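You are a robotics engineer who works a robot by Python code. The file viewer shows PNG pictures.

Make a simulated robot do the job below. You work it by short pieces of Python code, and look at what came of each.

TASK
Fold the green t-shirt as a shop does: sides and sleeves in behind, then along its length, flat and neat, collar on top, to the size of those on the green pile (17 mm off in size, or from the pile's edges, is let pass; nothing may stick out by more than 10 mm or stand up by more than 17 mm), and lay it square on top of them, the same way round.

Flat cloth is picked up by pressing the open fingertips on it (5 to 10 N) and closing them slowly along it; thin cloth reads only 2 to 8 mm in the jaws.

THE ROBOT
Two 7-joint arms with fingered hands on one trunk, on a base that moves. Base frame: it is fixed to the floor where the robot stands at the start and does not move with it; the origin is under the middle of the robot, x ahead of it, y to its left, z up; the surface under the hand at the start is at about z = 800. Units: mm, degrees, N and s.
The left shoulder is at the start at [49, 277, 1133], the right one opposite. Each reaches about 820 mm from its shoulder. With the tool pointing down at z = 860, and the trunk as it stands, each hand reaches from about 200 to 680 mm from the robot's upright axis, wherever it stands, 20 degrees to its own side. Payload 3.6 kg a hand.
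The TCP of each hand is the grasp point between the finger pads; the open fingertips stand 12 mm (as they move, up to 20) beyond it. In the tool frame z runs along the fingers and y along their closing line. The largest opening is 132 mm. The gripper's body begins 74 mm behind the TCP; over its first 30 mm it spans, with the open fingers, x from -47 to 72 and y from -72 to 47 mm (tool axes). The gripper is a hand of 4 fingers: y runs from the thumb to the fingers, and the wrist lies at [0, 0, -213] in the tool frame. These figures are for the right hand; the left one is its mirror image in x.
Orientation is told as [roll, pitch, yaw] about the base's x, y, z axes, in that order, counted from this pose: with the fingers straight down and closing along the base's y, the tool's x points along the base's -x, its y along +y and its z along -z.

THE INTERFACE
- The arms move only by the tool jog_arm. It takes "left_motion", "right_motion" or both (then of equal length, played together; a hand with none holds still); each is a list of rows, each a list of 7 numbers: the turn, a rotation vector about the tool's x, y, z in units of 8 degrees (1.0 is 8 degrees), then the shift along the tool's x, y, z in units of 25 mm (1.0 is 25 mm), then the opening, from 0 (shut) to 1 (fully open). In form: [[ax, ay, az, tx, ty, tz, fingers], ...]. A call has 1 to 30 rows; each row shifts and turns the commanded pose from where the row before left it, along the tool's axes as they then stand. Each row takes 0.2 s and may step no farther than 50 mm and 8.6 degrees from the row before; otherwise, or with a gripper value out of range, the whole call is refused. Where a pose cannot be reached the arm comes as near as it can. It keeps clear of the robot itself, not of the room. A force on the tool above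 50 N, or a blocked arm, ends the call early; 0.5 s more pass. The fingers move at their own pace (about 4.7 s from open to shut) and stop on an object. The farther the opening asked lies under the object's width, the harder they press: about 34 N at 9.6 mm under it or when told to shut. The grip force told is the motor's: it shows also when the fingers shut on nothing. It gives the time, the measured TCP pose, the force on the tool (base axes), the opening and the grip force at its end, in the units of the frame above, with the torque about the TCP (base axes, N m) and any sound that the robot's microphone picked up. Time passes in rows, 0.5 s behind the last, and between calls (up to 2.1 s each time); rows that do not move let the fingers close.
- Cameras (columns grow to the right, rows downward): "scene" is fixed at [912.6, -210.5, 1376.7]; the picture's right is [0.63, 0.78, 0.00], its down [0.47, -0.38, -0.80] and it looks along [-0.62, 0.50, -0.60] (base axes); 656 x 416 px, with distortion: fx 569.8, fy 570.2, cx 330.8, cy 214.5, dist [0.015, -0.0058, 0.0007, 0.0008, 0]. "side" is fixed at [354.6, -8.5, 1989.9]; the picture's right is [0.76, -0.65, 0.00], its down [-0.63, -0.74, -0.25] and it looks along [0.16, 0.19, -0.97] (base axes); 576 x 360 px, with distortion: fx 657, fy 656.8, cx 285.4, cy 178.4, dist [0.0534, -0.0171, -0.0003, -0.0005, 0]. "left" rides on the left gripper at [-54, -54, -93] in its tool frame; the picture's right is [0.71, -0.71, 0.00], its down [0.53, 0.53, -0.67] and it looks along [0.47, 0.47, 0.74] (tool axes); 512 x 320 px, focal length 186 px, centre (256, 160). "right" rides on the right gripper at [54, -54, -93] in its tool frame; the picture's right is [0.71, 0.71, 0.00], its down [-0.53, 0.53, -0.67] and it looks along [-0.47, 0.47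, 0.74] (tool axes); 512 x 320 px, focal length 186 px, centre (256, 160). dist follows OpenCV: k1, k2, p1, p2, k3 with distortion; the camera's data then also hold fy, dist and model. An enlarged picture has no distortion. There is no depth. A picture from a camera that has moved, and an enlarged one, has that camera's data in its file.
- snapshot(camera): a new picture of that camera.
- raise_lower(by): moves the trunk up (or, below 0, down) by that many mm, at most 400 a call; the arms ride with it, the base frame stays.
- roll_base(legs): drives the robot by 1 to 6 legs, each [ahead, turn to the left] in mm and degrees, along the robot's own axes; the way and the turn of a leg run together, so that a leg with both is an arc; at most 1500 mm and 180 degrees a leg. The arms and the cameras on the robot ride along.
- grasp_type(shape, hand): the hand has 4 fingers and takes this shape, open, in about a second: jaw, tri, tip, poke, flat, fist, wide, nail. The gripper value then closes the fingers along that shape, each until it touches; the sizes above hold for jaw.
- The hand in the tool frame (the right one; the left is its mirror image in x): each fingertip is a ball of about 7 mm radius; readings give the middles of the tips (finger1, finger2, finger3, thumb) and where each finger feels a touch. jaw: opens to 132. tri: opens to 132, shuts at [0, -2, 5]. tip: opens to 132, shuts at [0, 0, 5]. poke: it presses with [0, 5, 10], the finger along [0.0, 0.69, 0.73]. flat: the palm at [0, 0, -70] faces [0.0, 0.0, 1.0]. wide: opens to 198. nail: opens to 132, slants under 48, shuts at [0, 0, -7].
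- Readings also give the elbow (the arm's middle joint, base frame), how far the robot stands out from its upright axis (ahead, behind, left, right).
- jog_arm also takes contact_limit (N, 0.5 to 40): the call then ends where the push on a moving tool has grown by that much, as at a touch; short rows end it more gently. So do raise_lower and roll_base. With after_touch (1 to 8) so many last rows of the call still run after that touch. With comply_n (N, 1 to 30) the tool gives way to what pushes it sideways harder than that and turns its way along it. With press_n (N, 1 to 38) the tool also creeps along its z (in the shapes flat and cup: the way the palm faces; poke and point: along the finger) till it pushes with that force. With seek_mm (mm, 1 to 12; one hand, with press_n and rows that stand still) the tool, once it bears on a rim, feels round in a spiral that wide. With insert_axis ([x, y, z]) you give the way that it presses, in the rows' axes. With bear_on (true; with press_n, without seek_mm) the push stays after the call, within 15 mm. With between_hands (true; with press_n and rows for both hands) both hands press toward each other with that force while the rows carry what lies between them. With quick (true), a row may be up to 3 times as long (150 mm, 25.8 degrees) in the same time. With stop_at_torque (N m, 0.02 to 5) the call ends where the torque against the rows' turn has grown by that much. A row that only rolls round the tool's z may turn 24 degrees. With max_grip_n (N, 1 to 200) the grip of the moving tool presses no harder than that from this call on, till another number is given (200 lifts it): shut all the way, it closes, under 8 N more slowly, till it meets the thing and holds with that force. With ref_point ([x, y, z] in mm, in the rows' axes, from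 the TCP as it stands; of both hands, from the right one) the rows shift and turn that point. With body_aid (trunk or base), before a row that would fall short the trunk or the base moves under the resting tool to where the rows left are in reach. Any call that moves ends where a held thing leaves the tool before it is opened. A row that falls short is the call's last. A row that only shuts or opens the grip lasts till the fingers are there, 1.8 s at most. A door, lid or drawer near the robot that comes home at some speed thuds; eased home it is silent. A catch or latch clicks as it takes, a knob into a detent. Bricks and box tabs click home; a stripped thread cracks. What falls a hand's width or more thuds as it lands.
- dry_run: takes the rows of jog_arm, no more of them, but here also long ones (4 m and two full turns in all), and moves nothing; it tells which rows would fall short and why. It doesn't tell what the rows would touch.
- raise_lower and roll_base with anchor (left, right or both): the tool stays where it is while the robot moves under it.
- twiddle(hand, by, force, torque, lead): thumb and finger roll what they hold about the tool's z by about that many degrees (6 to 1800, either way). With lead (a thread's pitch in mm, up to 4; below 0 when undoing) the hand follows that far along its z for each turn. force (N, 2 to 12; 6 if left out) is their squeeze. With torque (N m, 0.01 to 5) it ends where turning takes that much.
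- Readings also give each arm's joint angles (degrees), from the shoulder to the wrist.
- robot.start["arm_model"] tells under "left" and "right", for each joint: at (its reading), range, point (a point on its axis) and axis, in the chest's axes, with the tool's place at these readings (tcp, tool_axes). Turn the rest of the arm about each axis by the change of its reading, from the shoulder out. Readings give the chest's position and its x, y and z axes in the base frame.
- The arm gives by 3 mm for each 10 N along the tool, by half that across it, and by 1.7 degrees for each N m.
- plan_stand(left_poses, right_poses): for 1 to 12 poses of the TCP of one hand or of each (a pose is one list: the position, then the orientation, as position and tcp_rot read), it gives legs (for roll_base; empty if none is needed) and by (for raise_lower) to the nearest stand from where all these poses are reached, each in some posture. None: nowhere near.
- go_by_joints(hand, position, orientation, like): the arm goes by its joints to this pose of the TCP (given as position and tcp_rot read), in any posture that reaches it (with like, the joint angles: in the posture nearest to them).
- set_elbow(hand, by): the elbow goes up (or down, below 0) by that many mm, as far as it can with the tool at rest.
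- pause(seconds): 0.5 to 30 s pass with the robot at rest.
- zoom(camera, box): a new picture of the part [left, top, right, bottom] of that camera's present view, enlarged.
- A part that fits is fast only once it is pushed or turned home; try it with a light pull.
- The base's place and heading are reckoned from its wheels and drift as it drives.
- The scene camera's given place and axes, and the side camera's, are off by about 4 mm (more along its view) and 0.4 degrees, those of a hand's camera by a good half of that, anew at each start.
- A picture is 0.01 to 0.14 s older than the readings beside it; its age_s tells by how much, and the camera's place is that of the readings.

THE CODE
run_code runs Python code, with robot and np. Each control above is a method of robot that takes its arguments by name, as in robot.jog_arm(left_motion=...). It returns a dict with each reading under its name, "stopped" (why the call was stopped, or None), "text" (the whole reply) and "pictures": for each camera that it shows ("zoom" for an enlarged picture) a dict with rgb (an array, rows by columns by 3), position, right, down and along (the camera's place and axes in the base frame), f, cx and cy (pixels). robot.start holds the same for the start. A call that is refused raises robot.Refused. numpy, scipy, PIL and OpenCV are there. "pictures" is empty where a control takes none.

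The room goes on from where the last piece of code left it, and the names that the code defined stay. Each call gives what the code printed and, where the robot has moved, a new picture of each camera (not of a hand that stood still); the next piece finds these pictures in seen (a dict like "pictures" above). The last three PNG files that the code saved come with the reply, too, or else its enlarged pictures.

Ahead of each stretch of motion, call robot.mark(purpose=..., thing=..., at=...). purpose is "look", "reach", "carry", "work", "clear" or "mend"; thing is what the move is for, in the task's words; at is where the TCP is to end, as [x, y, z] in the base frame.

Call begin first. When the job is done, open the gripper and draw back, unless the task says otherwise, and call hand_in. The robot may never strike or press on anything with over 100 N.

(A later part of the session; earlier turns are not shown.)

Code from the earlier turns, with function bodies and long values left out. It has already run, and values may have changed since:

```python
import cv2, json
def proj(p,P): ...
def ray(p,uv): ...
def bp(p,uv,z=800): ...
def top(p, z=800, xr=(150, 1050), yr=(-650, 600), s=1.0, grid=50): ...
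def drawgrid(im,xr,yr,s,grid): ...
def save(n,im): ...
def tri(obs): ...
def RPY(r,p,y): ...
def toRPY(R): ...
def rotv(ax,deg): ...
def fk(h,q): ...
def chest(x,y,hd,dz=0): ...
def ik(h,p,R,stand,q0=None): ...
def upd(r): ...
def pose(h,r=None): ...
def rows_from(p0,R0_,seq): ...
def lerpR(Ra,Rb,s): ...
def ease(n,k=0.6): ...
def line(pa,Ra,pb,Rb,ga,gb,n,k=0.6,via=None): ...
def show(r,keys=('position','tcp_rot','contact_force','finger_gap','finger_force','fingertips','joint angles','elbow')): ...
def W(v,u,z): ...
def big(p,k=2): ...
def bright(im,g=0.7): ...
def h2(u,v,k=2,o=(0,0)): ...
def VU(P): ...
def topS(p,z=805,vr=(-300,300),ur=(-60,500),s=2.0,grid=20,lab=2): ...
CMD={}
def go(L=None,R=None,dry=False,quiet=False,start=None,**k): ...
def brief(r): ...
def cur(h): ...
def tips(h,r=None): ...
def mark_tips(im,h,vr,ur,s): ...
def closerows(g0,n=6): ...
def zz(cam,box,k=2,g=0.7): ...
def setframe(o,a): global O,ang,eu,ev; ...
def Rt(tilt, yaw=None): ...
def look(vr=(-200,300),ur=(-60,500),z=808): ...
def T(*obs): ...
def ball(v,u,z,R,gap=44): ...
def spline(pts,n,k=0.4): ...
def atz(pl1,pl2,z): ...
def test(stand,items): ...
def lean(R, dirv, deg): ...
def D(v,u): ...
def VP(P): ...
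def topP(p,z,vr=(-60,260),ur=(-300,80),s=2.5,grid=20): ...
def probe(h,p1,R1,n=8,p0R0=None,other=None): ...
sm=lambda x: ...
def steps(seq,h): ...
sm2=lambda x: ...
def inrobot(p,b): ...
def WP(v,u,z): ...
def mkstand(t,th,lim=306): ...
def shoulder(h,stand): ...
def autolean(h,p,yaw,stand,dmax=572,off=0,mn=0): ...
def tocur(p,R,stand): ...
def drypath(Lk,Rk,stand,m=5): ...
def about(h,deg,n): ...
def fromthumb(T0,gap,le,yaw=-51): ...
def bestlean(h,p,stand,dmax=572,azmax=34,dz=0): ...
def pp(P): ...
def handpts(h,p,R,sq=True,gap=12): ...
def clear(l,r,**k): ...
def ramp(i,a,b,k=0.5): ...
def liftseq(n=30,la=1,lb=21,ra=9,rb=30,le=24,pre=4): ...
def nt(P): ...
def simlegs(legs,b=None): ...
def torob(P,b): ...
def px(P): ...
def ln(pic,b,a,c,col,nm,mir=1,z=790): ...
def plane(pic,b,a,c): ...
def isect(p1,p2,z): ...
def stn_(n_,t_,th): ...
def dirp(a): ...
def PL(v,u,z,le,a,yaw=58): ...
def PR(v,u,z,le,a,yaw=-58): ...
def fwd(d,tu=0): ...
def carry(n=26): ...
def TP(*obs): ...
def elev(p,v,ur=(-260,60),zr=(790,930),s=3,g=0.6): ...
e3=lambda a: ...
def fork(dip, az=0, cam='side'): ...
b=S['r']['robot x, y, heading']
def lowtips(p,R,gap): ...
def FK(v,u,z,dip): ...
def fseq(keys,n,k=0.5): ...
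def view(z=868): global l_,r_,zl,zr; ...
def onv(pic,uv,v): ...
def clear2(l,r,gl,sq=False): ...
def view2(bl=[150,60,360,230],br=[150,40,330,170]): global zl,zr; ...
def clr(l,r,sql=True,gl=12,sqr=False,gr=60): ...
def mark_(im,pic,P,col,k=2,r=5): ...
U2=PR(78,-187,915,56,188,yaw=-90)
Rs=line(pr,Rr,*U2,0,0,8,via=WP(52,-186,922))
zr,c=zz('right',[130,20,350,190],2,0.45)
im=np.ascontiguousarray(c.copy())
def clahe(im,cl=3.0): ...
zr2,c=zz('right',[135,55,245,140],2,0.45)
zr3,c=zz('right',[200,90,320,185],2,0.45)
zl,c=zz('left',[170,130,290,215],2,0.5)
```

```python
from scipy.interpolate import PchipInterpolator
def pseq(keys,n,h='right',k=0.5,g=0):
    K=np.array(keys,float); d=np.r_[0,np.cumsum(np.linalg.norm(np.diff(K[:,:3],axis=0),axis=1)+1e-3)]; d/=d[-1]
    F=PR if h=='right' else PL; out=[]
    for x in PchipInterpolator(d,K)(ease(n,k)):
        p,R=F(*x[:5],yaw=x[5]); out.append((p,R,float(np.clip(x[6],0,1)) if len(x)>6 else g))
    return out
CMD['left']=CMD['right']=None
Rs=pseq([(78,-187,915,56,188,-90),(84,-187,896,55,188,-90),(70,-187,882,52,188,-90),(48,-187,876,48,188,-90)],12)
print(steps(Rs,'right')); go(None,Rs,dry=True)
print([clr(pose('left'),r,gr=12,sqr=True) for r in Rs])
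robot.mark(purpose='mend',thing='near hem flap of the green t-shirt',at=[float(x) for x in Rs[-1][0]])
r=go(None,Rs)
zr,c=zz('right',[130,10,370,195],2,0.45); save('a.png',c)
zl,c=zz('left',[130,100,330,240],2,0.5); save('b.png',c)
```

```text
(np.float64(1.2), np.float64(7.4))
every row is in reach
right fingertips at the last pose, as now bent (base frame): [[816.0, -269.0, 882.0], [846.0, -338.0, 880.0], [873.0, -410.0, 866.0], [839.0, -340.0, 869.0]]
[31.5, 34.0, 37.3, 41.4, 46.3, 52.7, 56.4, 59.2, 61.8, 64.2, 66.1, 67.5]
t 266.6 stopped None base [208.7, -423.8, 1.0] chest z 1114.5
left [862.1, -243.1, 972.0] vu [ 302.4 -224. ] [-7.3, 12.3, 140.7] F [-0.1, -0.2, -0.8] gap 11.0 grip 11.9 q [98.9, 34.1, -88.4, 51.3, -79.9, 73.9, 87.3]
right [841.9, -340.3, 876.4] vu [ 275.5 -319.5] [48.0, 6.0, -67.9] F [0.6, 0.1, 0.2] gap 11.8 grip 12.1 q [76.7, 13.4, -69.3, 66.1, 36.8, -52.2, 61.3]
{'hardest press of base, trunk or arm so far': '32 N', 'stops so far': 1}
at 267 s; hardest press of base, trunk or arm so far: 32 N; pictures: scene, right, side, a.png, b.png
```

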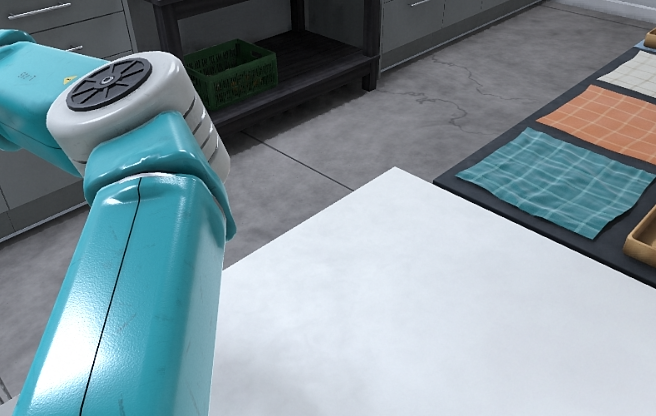

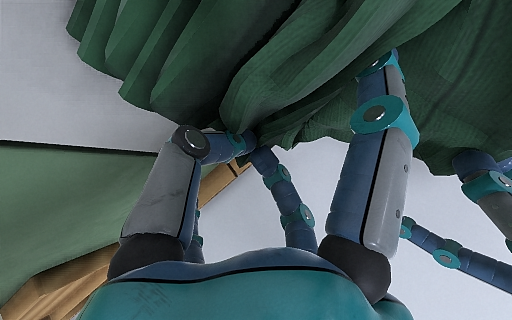

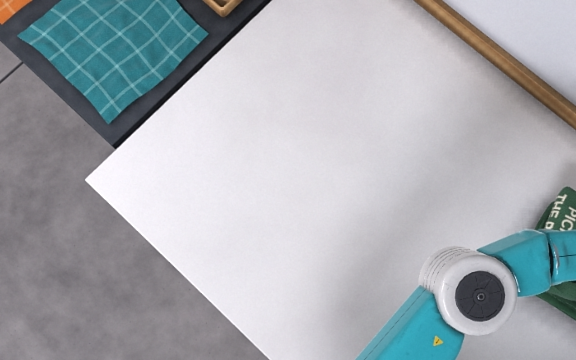

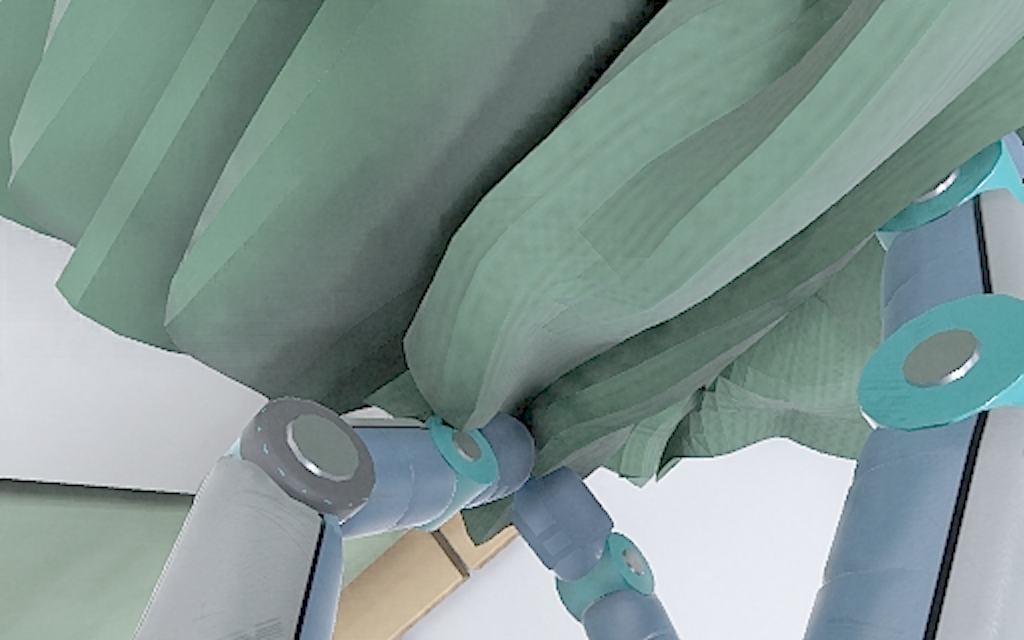

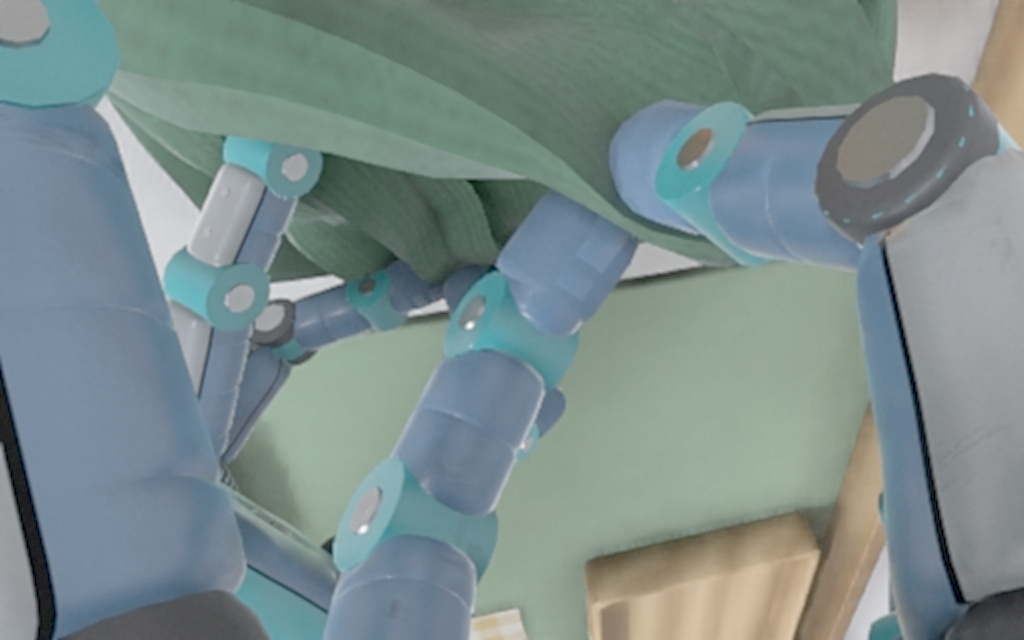

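```python
print(VP(zr['position']),zr['position'])
for uv in [(405,340),(450,240),(500,185),(560,120),(660,0),(165,325),(260,120),(330,0)]:
    print(uv,[ (z,VP(bp(zr,h2(*uv),z))[0].tolist()) for z in (850,857,865)])
for uv in [(470,428),(540,385),(660,320),(800,215),(1000,40)]:
    print(uv,[ (v,onv(zr,uv,v)) for v in (10,20,30,40)])
r_=robot.snapshot(camera='right')['pictures']['right']; 
zr0,c=zz('right',[150,0,450,170],2,0.45); save('a.png',clahe(c,2))
save('c.png',elev(zr0,25,(-220,-60),(830,930),6,0.5))
save('b.png',topP(zl,875,(-40,140),(-240,-100),5,20))
```

```text
[[ -58.  -141.1]] [ 726.4 -332.4  903.6]
(405, 340) [(850, [25.8, -179.0]), (857, [14.9, -174.1]), (865, [2.4, -168.4])]
(450, 240) [(850, [19.3, -161.6]), (857, [9.2, -158.9]), (865, [-2.4, -155.9])]
(500, 185) [(850, [20.6, -152.1]), (857, [10.3, -150.6]), (865, [-1.4, -149.0])]
(560, 120) [(850, [22.2, -141.5]), (857, [11.7, -141.4]), (865, [-0.3, -141.4])]
(660, 0) [(850, [23.1, -124.9]), (857, [12.5, -127.0]), (865, [0.4, -129.4])]
(165, 325) [(850, [-11.6, -183.5]), (857, [-17.6, -178.0]), (865, [-24.6, -171.6])]
(260, 120) [(850, [-13.6, -159.3]), (857, [-19.4, -156.9]), (865, [-26.1, -154.2])]
(330, 0) [(850, [-13.4, -147.9]), (857, [-19.3, -147.0]), (865, [-25.9, -146.0])]
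(470, 428) [(10, (-172, 875)), (20, (-177, 870)), (30, (-181, 866)), (40, (-186, 862))]
(540, 385) [(10, (-162, 877)), (20, (-165, 874)), (30, (-168, 870)), (40, (-171, 866))]
(660, 320) [(10, (-147, 882)), (20, (-148, 879)), (30, (-149, 876)), (40, (-150, 873))]
(800, 215) [(10, (-132, 884)), (20, (-130, 882)), (30, (-129, 879)), (40, (-128, 876))]
(1000, 40) [(10, (-113, 886)), (20, (-109, 883)), (30, (-105, 880)), (40, (-101, 878))]
at 267 s; hardest press of base, trunk or arm so far: 32 N; pictures: a.png, c.png, b.png
```

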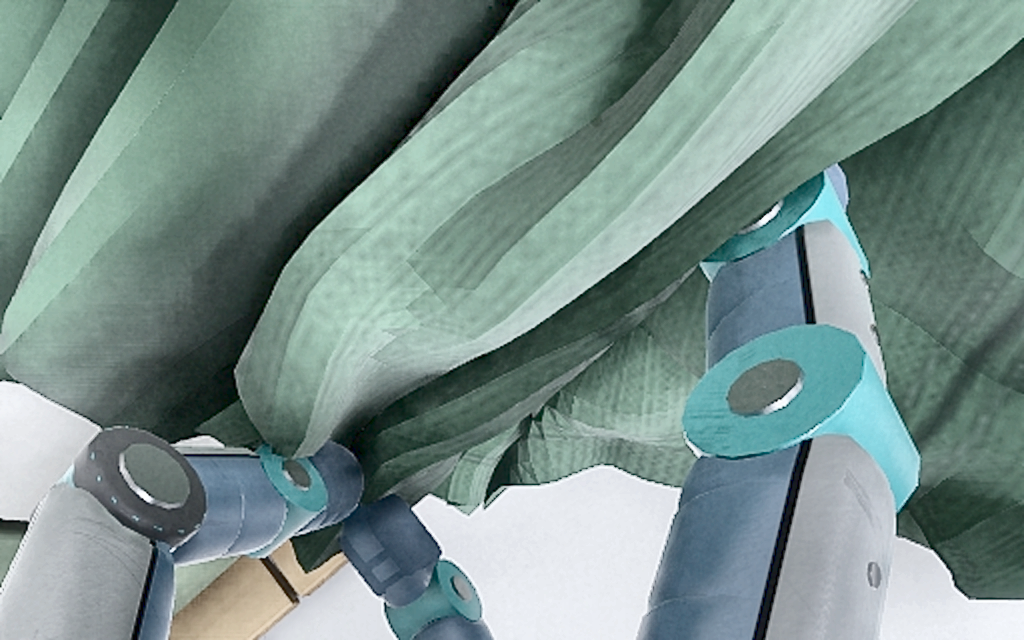

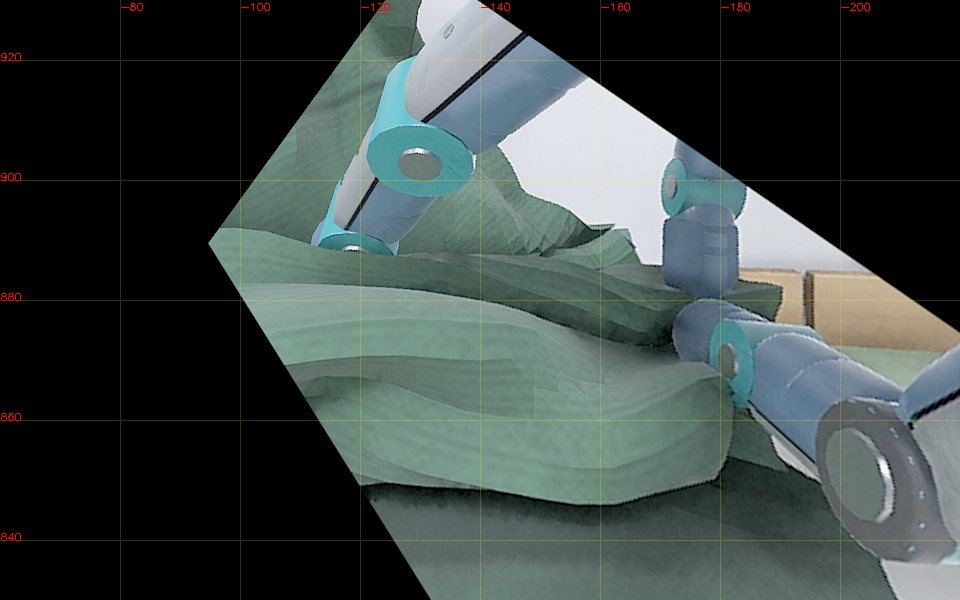

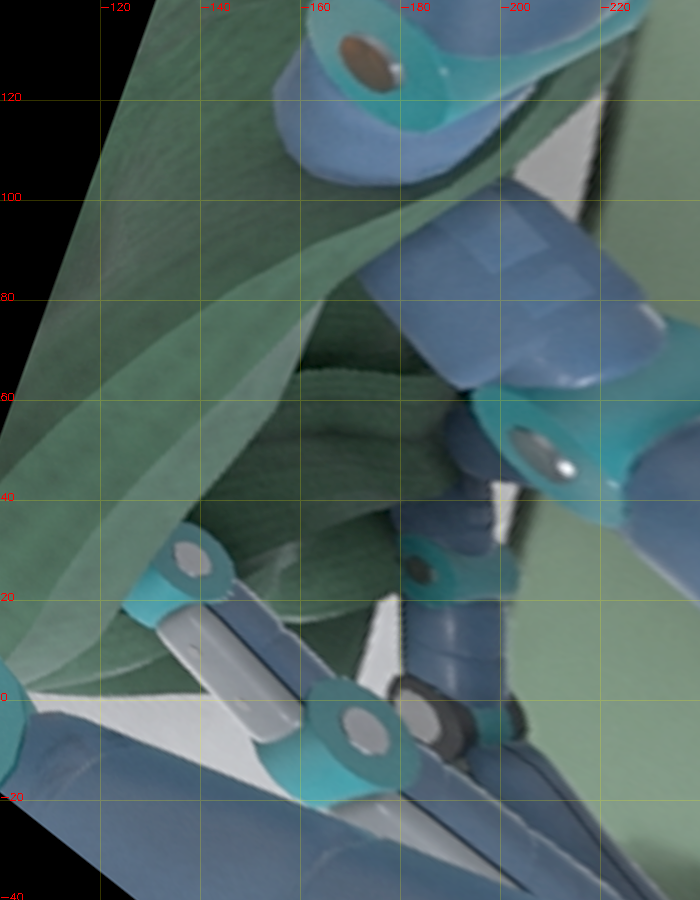

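```python
zlf0,c=zz('left',[230,0,430,135],2,0.5); save('a.png',clahe(c,2))
save('b.png',topP(zlf0,865,(120,240),(-230,0),4.4,10))
l_=robot.snapshot(camera='left')['pictures']['left']; save('c.png',topP(l_,865,(-40,240),(-250,60),3,20))
```

```text
at 267 s; hardest press of base, trunk or arm so far: 32 N; pictures: a.png, b.png, c.png
```

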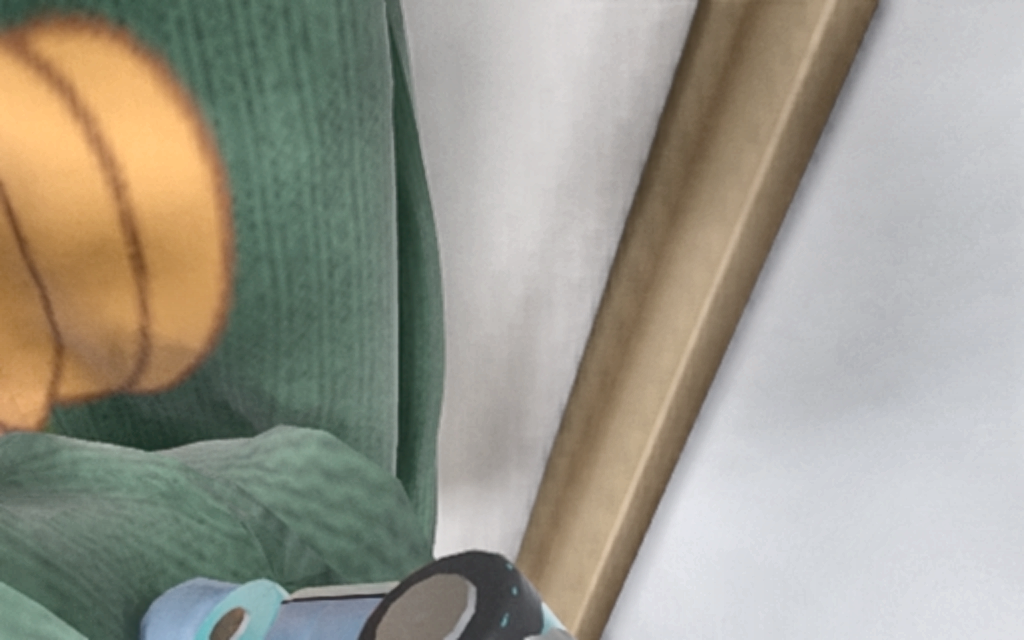

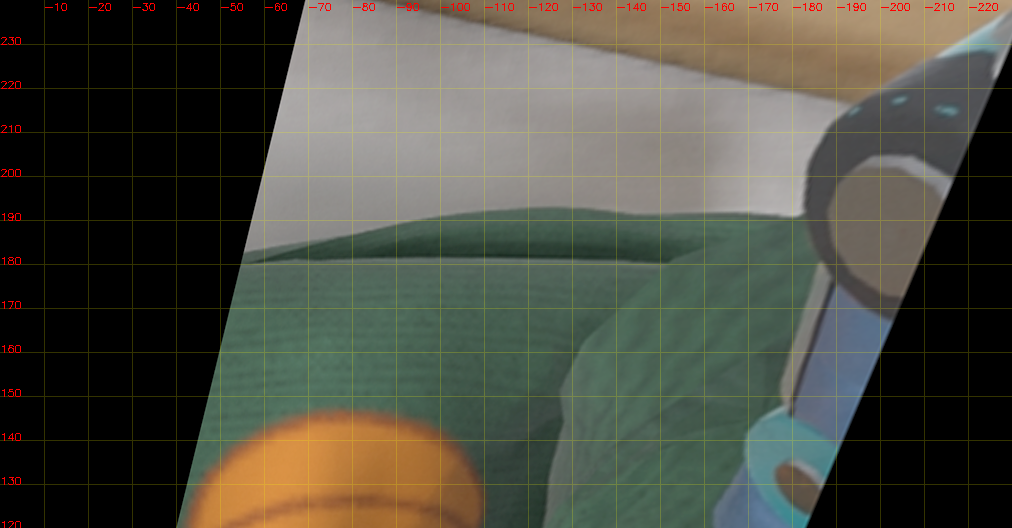

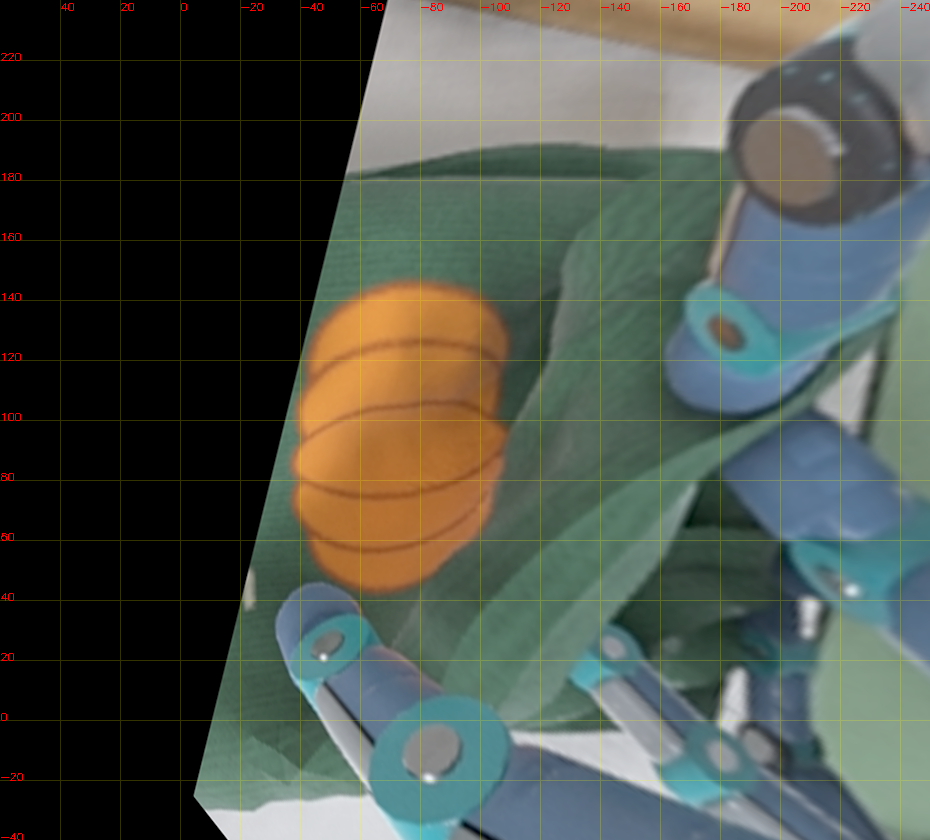

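```python
CMD['left']=CMD['right']=None
Rs=pseq([(48,-187,876,48,188,-90),(32,-186,898,50,188,-90),(2,-183,896,50,188,-90),(-26,-179,879,50,188,-90)],14)
print(steps(Rs,'right')); d=go(None,Rs,dry=True)
sh=shoulder('right',b)
for p,R,g in Rs[::4]+[Rs[-1]]:
    w=p-213*R[:,2]; print(np.linalg.norm(w-sh).round(), np.degrees(np.arctan2(*(w-sh)[1::-1])).round(1))
assert 'every row is in reach' in d['text']
robot.mark(purpose='work',thing='hem end of the green t-shirt, drawn square on the pile',at=[float(x) for x in Rs[-1][0]])
r=go(None,Rs)
zlf1,c=zz('left',[230,0,430,135],2,0.5)
save('b.png',topP(zlf1,865,(120,240),(-230,0),4.4,10))
zr,c=zz('right',[130,10,370,195],2,0.45); save('a.png',c)
l_=robot.snapshot(camera='left')['pictures']['left']; save('c.png',topP(l_,865,(-60,240),(-250,60),3,20))
```

```text
(np.float64(0.5), np.float64(8.8))
every row is in reach
right fingertips at the last pose, as now bent (base frame): [[744.0, -286.0, 885.0], [773.0, -355.0, 882.0], [801.0, -427.0, 869.0], [767.0, -357.0, 872.0]]
533.0 33.0
512.0 33.5
483.0 34.9
467.0 36.0
465.0 36.2
t 269.8 stopped None base [208.7, -423.8, 1.0] chest z 1115.9
left [862.1, -243.1, 972.0] vu [ 302.4 -224. ] [-7.3, 12.3, 140.7] F [-0.1, 0.2, -0.9] gap 11.0 grip 12.5 q [98.8, 34.0, -88.4, 51.3, -79.9, 73.8, 87.3]
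right [769.4, -356.8, 878.4] vu [ 202.  -330.9] [49.6, 6.5, -67.8] F [0.7, 0.3, 0.1] gap 11.8 grip 12.2 q [71.2, 20.7, -70.4, 90.3, 26.9, -63.5, 73.6]
{'hardest press of base, trunk or arm so far': '32 N', 'stops so far': 1}
at 270 s; hardest press of base, trunk or arm so far: 32 N; pictures: scene, right, side, b.png, a.png, c.png
```

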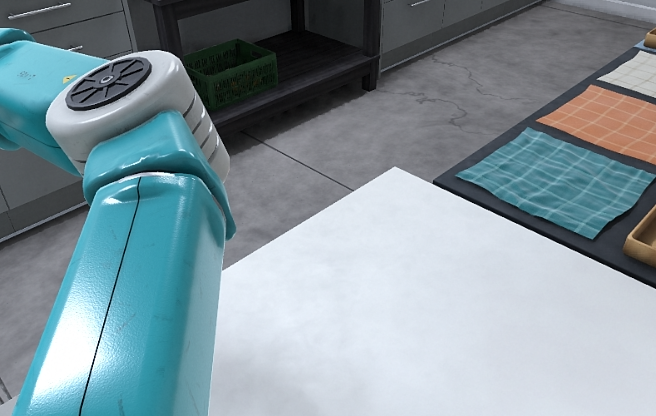

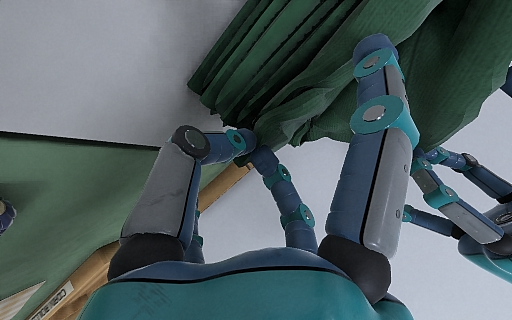

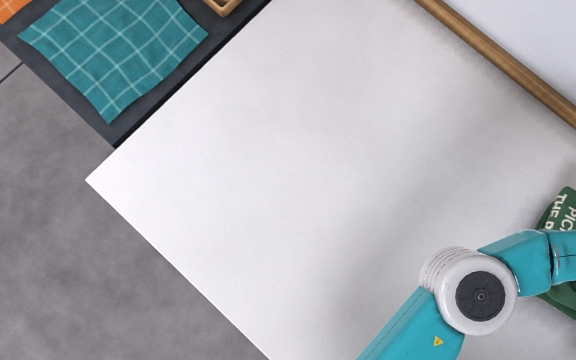

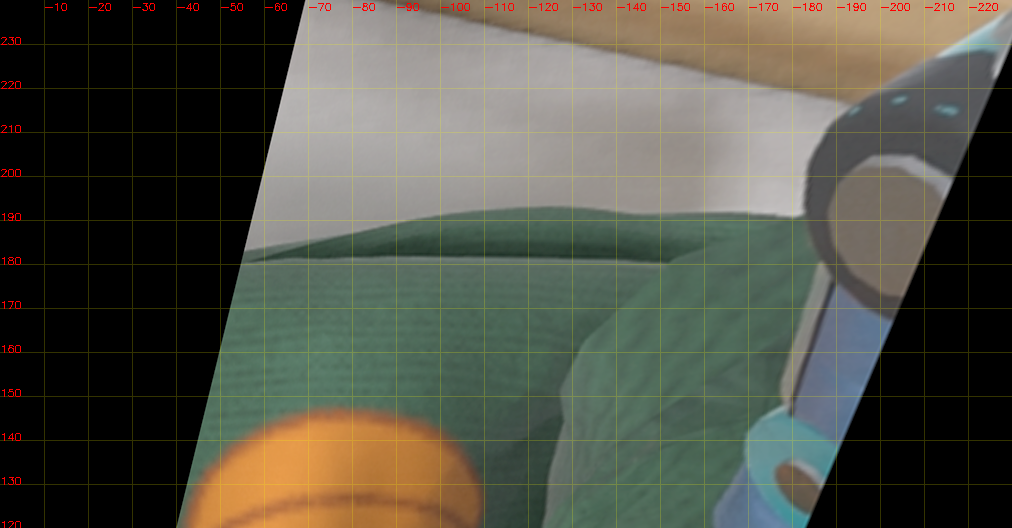

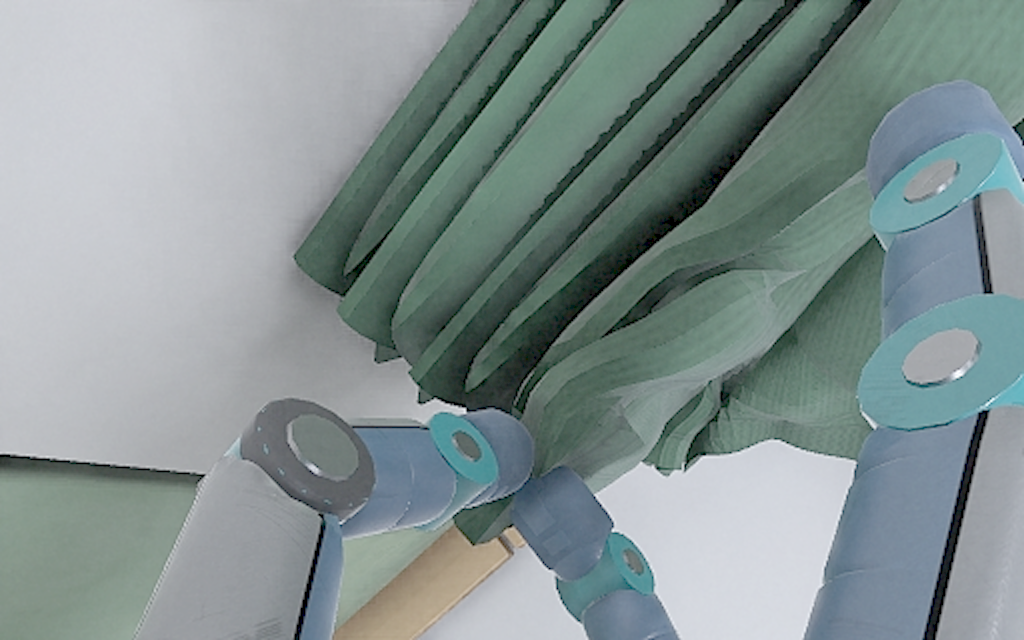

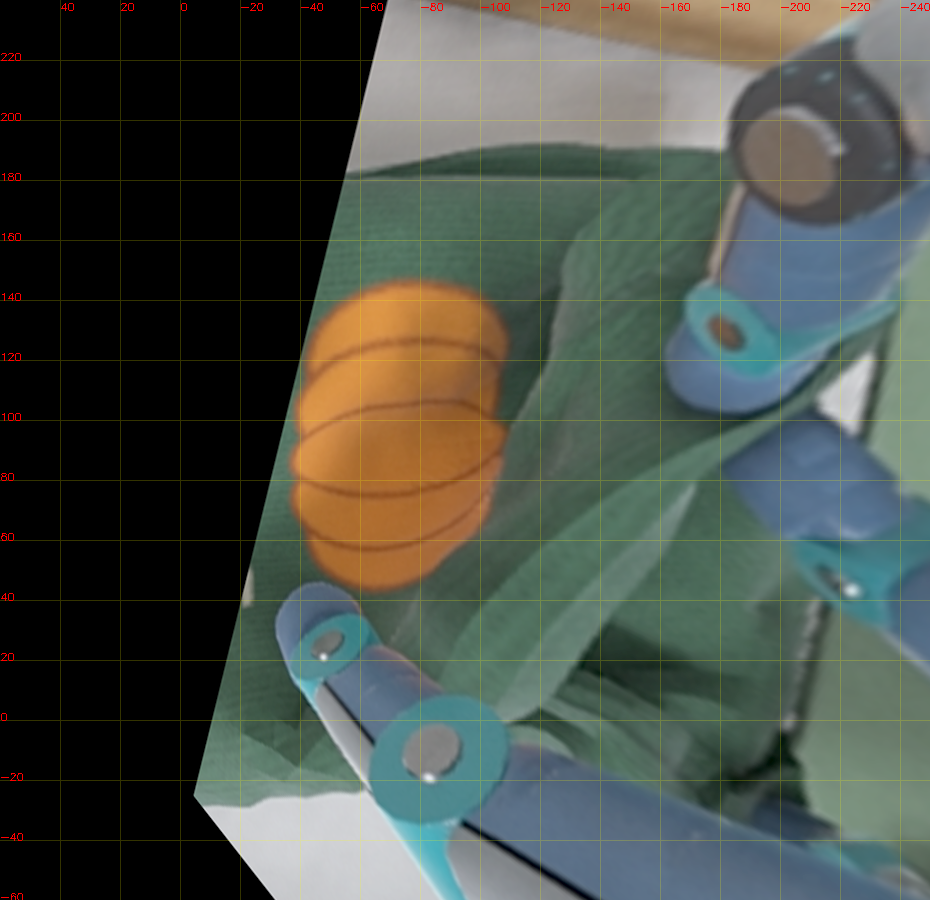

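```python
zl,c=zz('left',[120,100,300,215],2,0.45); save('a.png',clahe(c,2))
save('b.png',topP(zl,865,(-60,120),(-240,-80),5,10))
zr,c=zz('right',[220,40,360,150],2,0.45); save('c.png',clahe(c,2))
```

```text
at 270 s; hardest press of base, trunk or arm so far: 32 N; pictures: a.png, b.png, c.png
```

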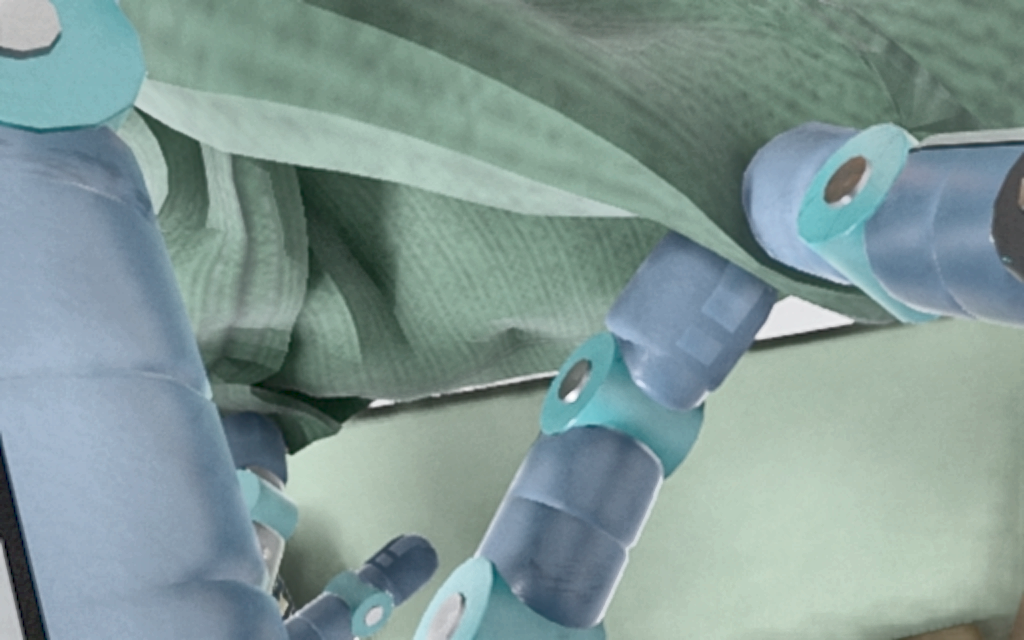

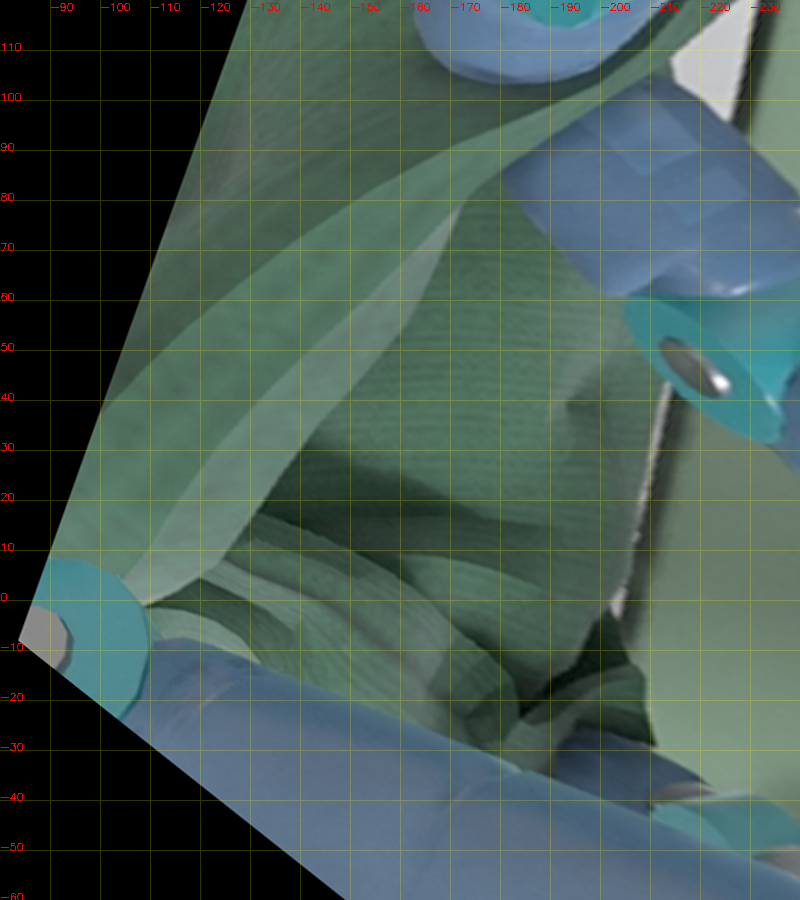

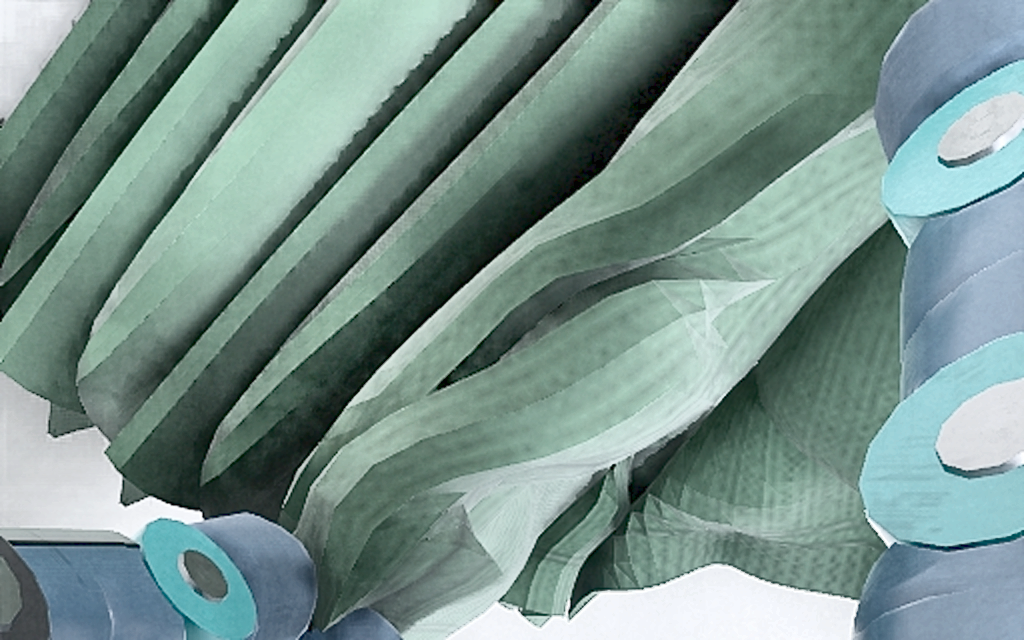

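```python
Rs=pseq([(-26,-179,879,50,188,-90),(-45,-178,877,50,188,-90)],6)
d=go(None,Rs,dry=True); assert 'every row is in reach' in d['text']
robot.mark(purpose='work',thing='hem end of the green t-shirt, drawn square on the pile',at=[float(x) for x in Rs[-1][0]])
r=go(None,Rs)
zlf1,c=zz('left',[230,0,430,135],2,0.5)
save('b.png',topP(zlf1,865,(120,240),(-230,0),4.4,10))
zr,c=zz('right',[130,10,370,195],2,0.45); save('a.png',c)
zl,c=zz('left',[120,100,300,215],2,0.45); save('c.png',topP(zl,865,(-60,120),(-240,-80),5,10))
```

```text
every row is in reach
right fingertips at the last pose, as now bent (base frame): [[726.0, -292.0, 883.0], [755.0, -361.0, 880.0], [783.0, -433.0, 867.0], [749.0, -362.0, 870.0]]
t 271.4 stopped None base [208.7, -423.8, 1.0] chest z 1115.9
left [862.1, -243.1, 972.0] vu [ 302.4 -224. ] [-7.3, 12.3, 140.7] F [0.1, 0.3, -0.8] gap 11.0 grip 12.2 q [98.8, 34.0, -88.4, 51.3, -79.9, 73.8, 87.3]
right [751.7, -362.1, 877.3] vu [ 183.9 -335. ] [49.7, 6.6, -67.7] F [0.9, 0.2, 0.0] gap 11.8 grip 12.4 q [69.7, 22.0, -70.5, 95.2, 25.2, -66.3, 75.4]
{'hardest press of base, trunk or arm so far': '32 N', 'stops so far': 1}
at 271 s; hardest press of base, trunk or arm so far: 32 N; pictures: scene, right, side, b.png, a.png, c.png
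```

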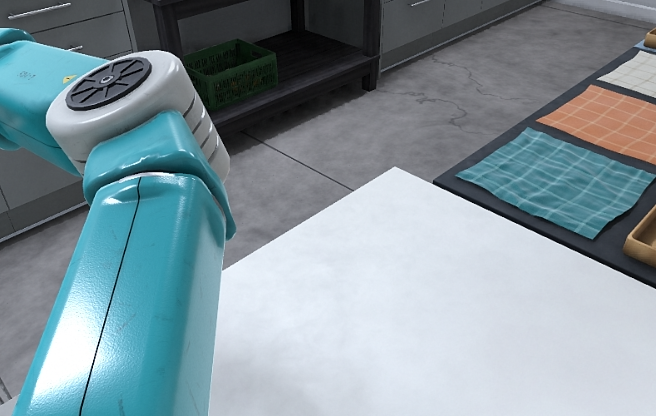

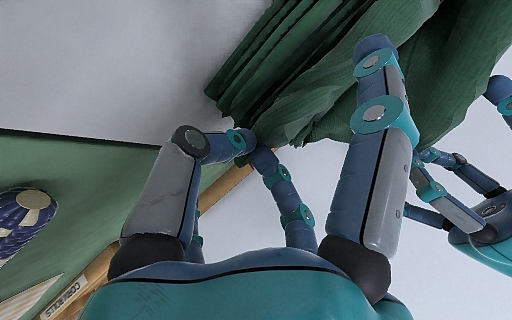

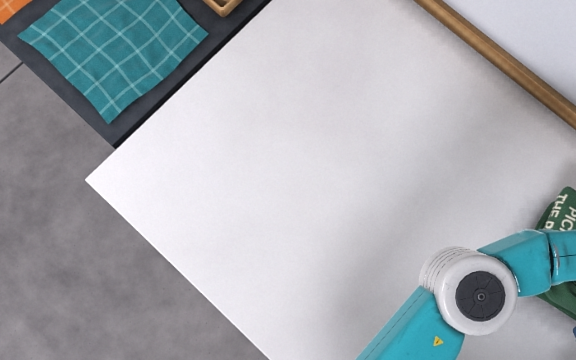

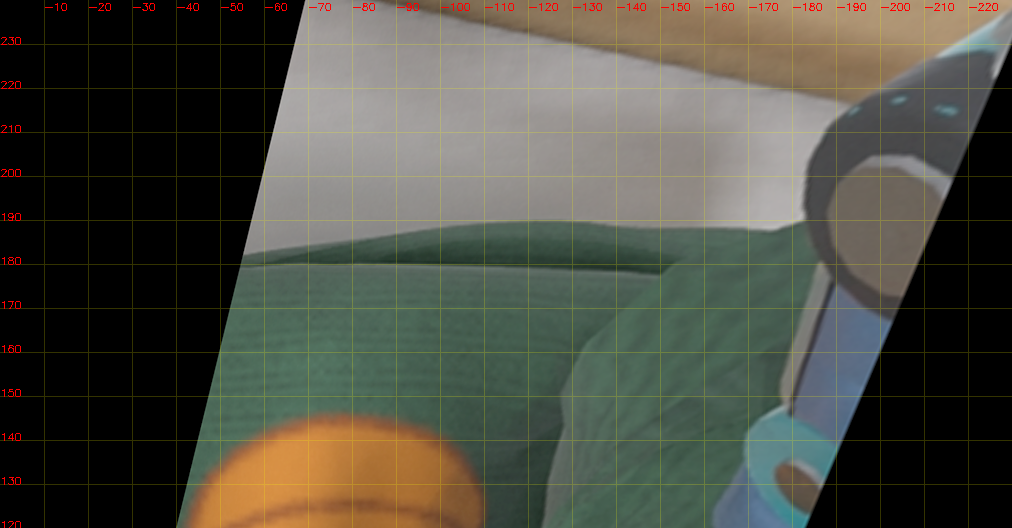

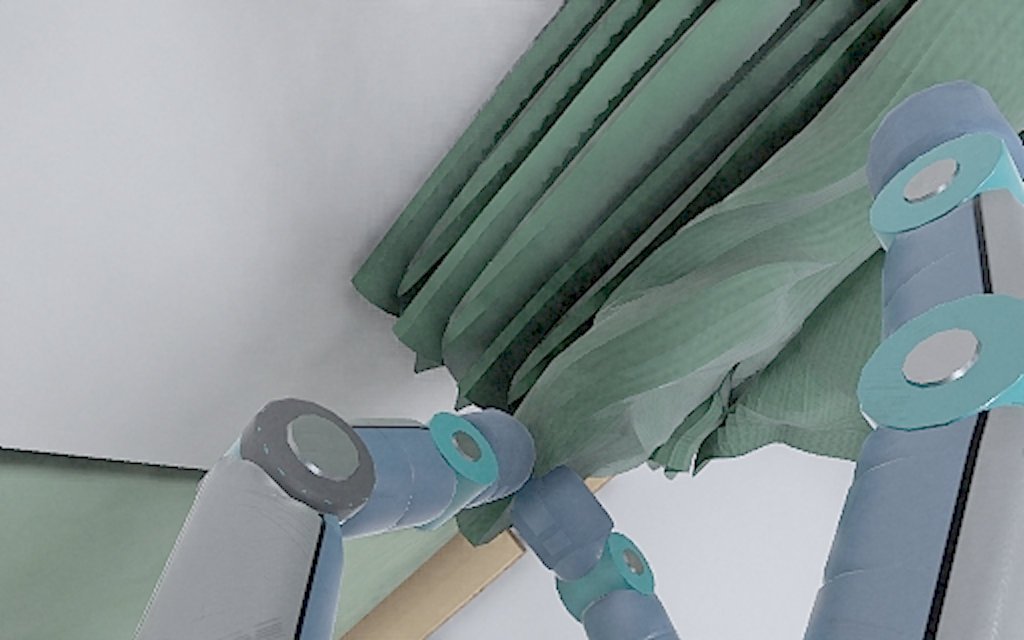

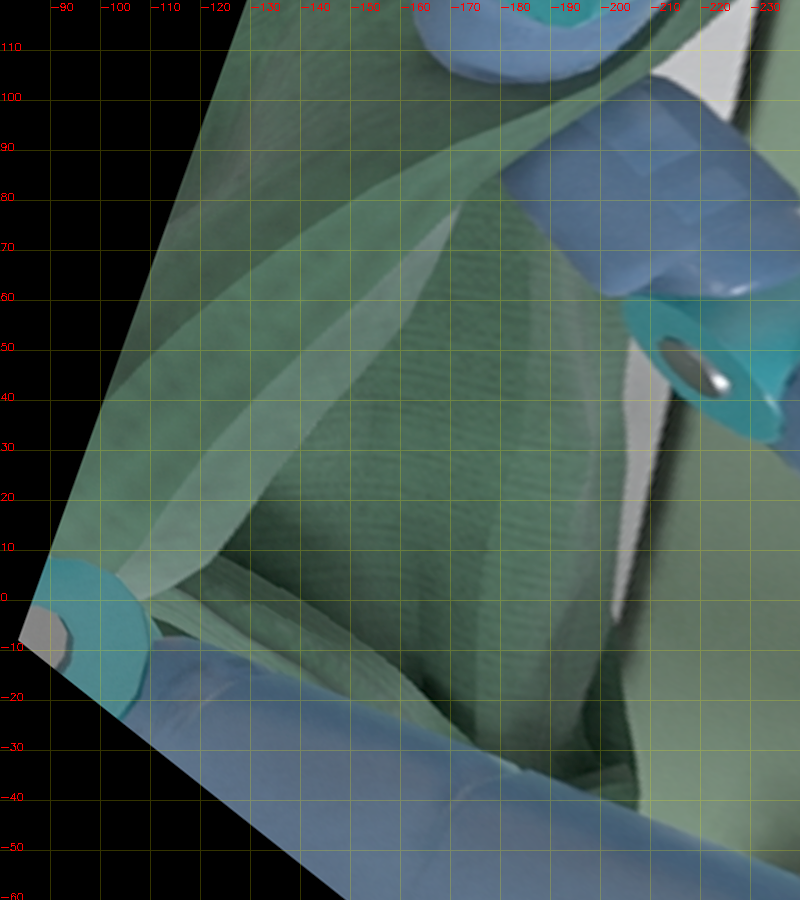

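```python
Rs=pseq([(-45,-178,877,50,188,-90),(-57,-177,876,50,188,-90)],5)
d=go(None,Rs,dry=True); assert 'every row is in reach' in d['text']
robot.mark(purpose='work',thing='hem end of the green t-shirt, drawn square on the pile',at=[float(x) for x in Rs[-1][0]])
zr_prev=zr
r=go(None,Rs)
zlf1,c=zz('left',[230,0,430,135],2,0.5)
save('b.png',topP(zlf1,865,(120,240),(-230,0),4.4,10))
zr,c=zz('right',[130,10,370,195],2,0.45); save('a.png',np.vstack([elev(zr_prev,-10,(-230,-60),(790,890),5,0.5),elev(zr,-10,(-230,-60),(790,890),5,0.5)]))
zl,c=zz('left',[120,100,300,215],2,0.45); save('c.png',topP(zl,865,(-60,120),(-240,-80),5,10))
```

```text
every row is in reach
right fingertips at the last pose, as now bent (base frame): [[714.0, -295.0, 882.0], [743.0, -364.0, 879.0], [771.0, -436.0, 866.0], [737.0, -365.0, 869.0]]
t 272.9 stopped None base [208.7, -423.8, 1.0] chest z 1115.9
left [862.1, -243.1, 971.9] vu [ 302.4 -224. ] [-7.3, 12.3, 140.7] F [0.1, 0.1, -1.0] gap 11.0 grip 12.4 q [98.8, 34.0, -88.4, 51.3, -79.9, 73.8, 87.3]
right [740.0, -365.3, 876.1] vu [ 172.1 -337.4] [49.7, 6.6, -67.8] F [0.7, 0.4, 0.1] gap 11.8 grip 12.1 q [68.8, 22.6, -70.7, 98.2, 24.1, -68.1, 76.4]
{'hardest press of base, trunk or arm so far': '32 N', 'stops so far': 1}
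at 273 s; hardest press of base, trunk or arm so far: 32 N; pictures: scene, right, side, b.png, a.png, c.png
```

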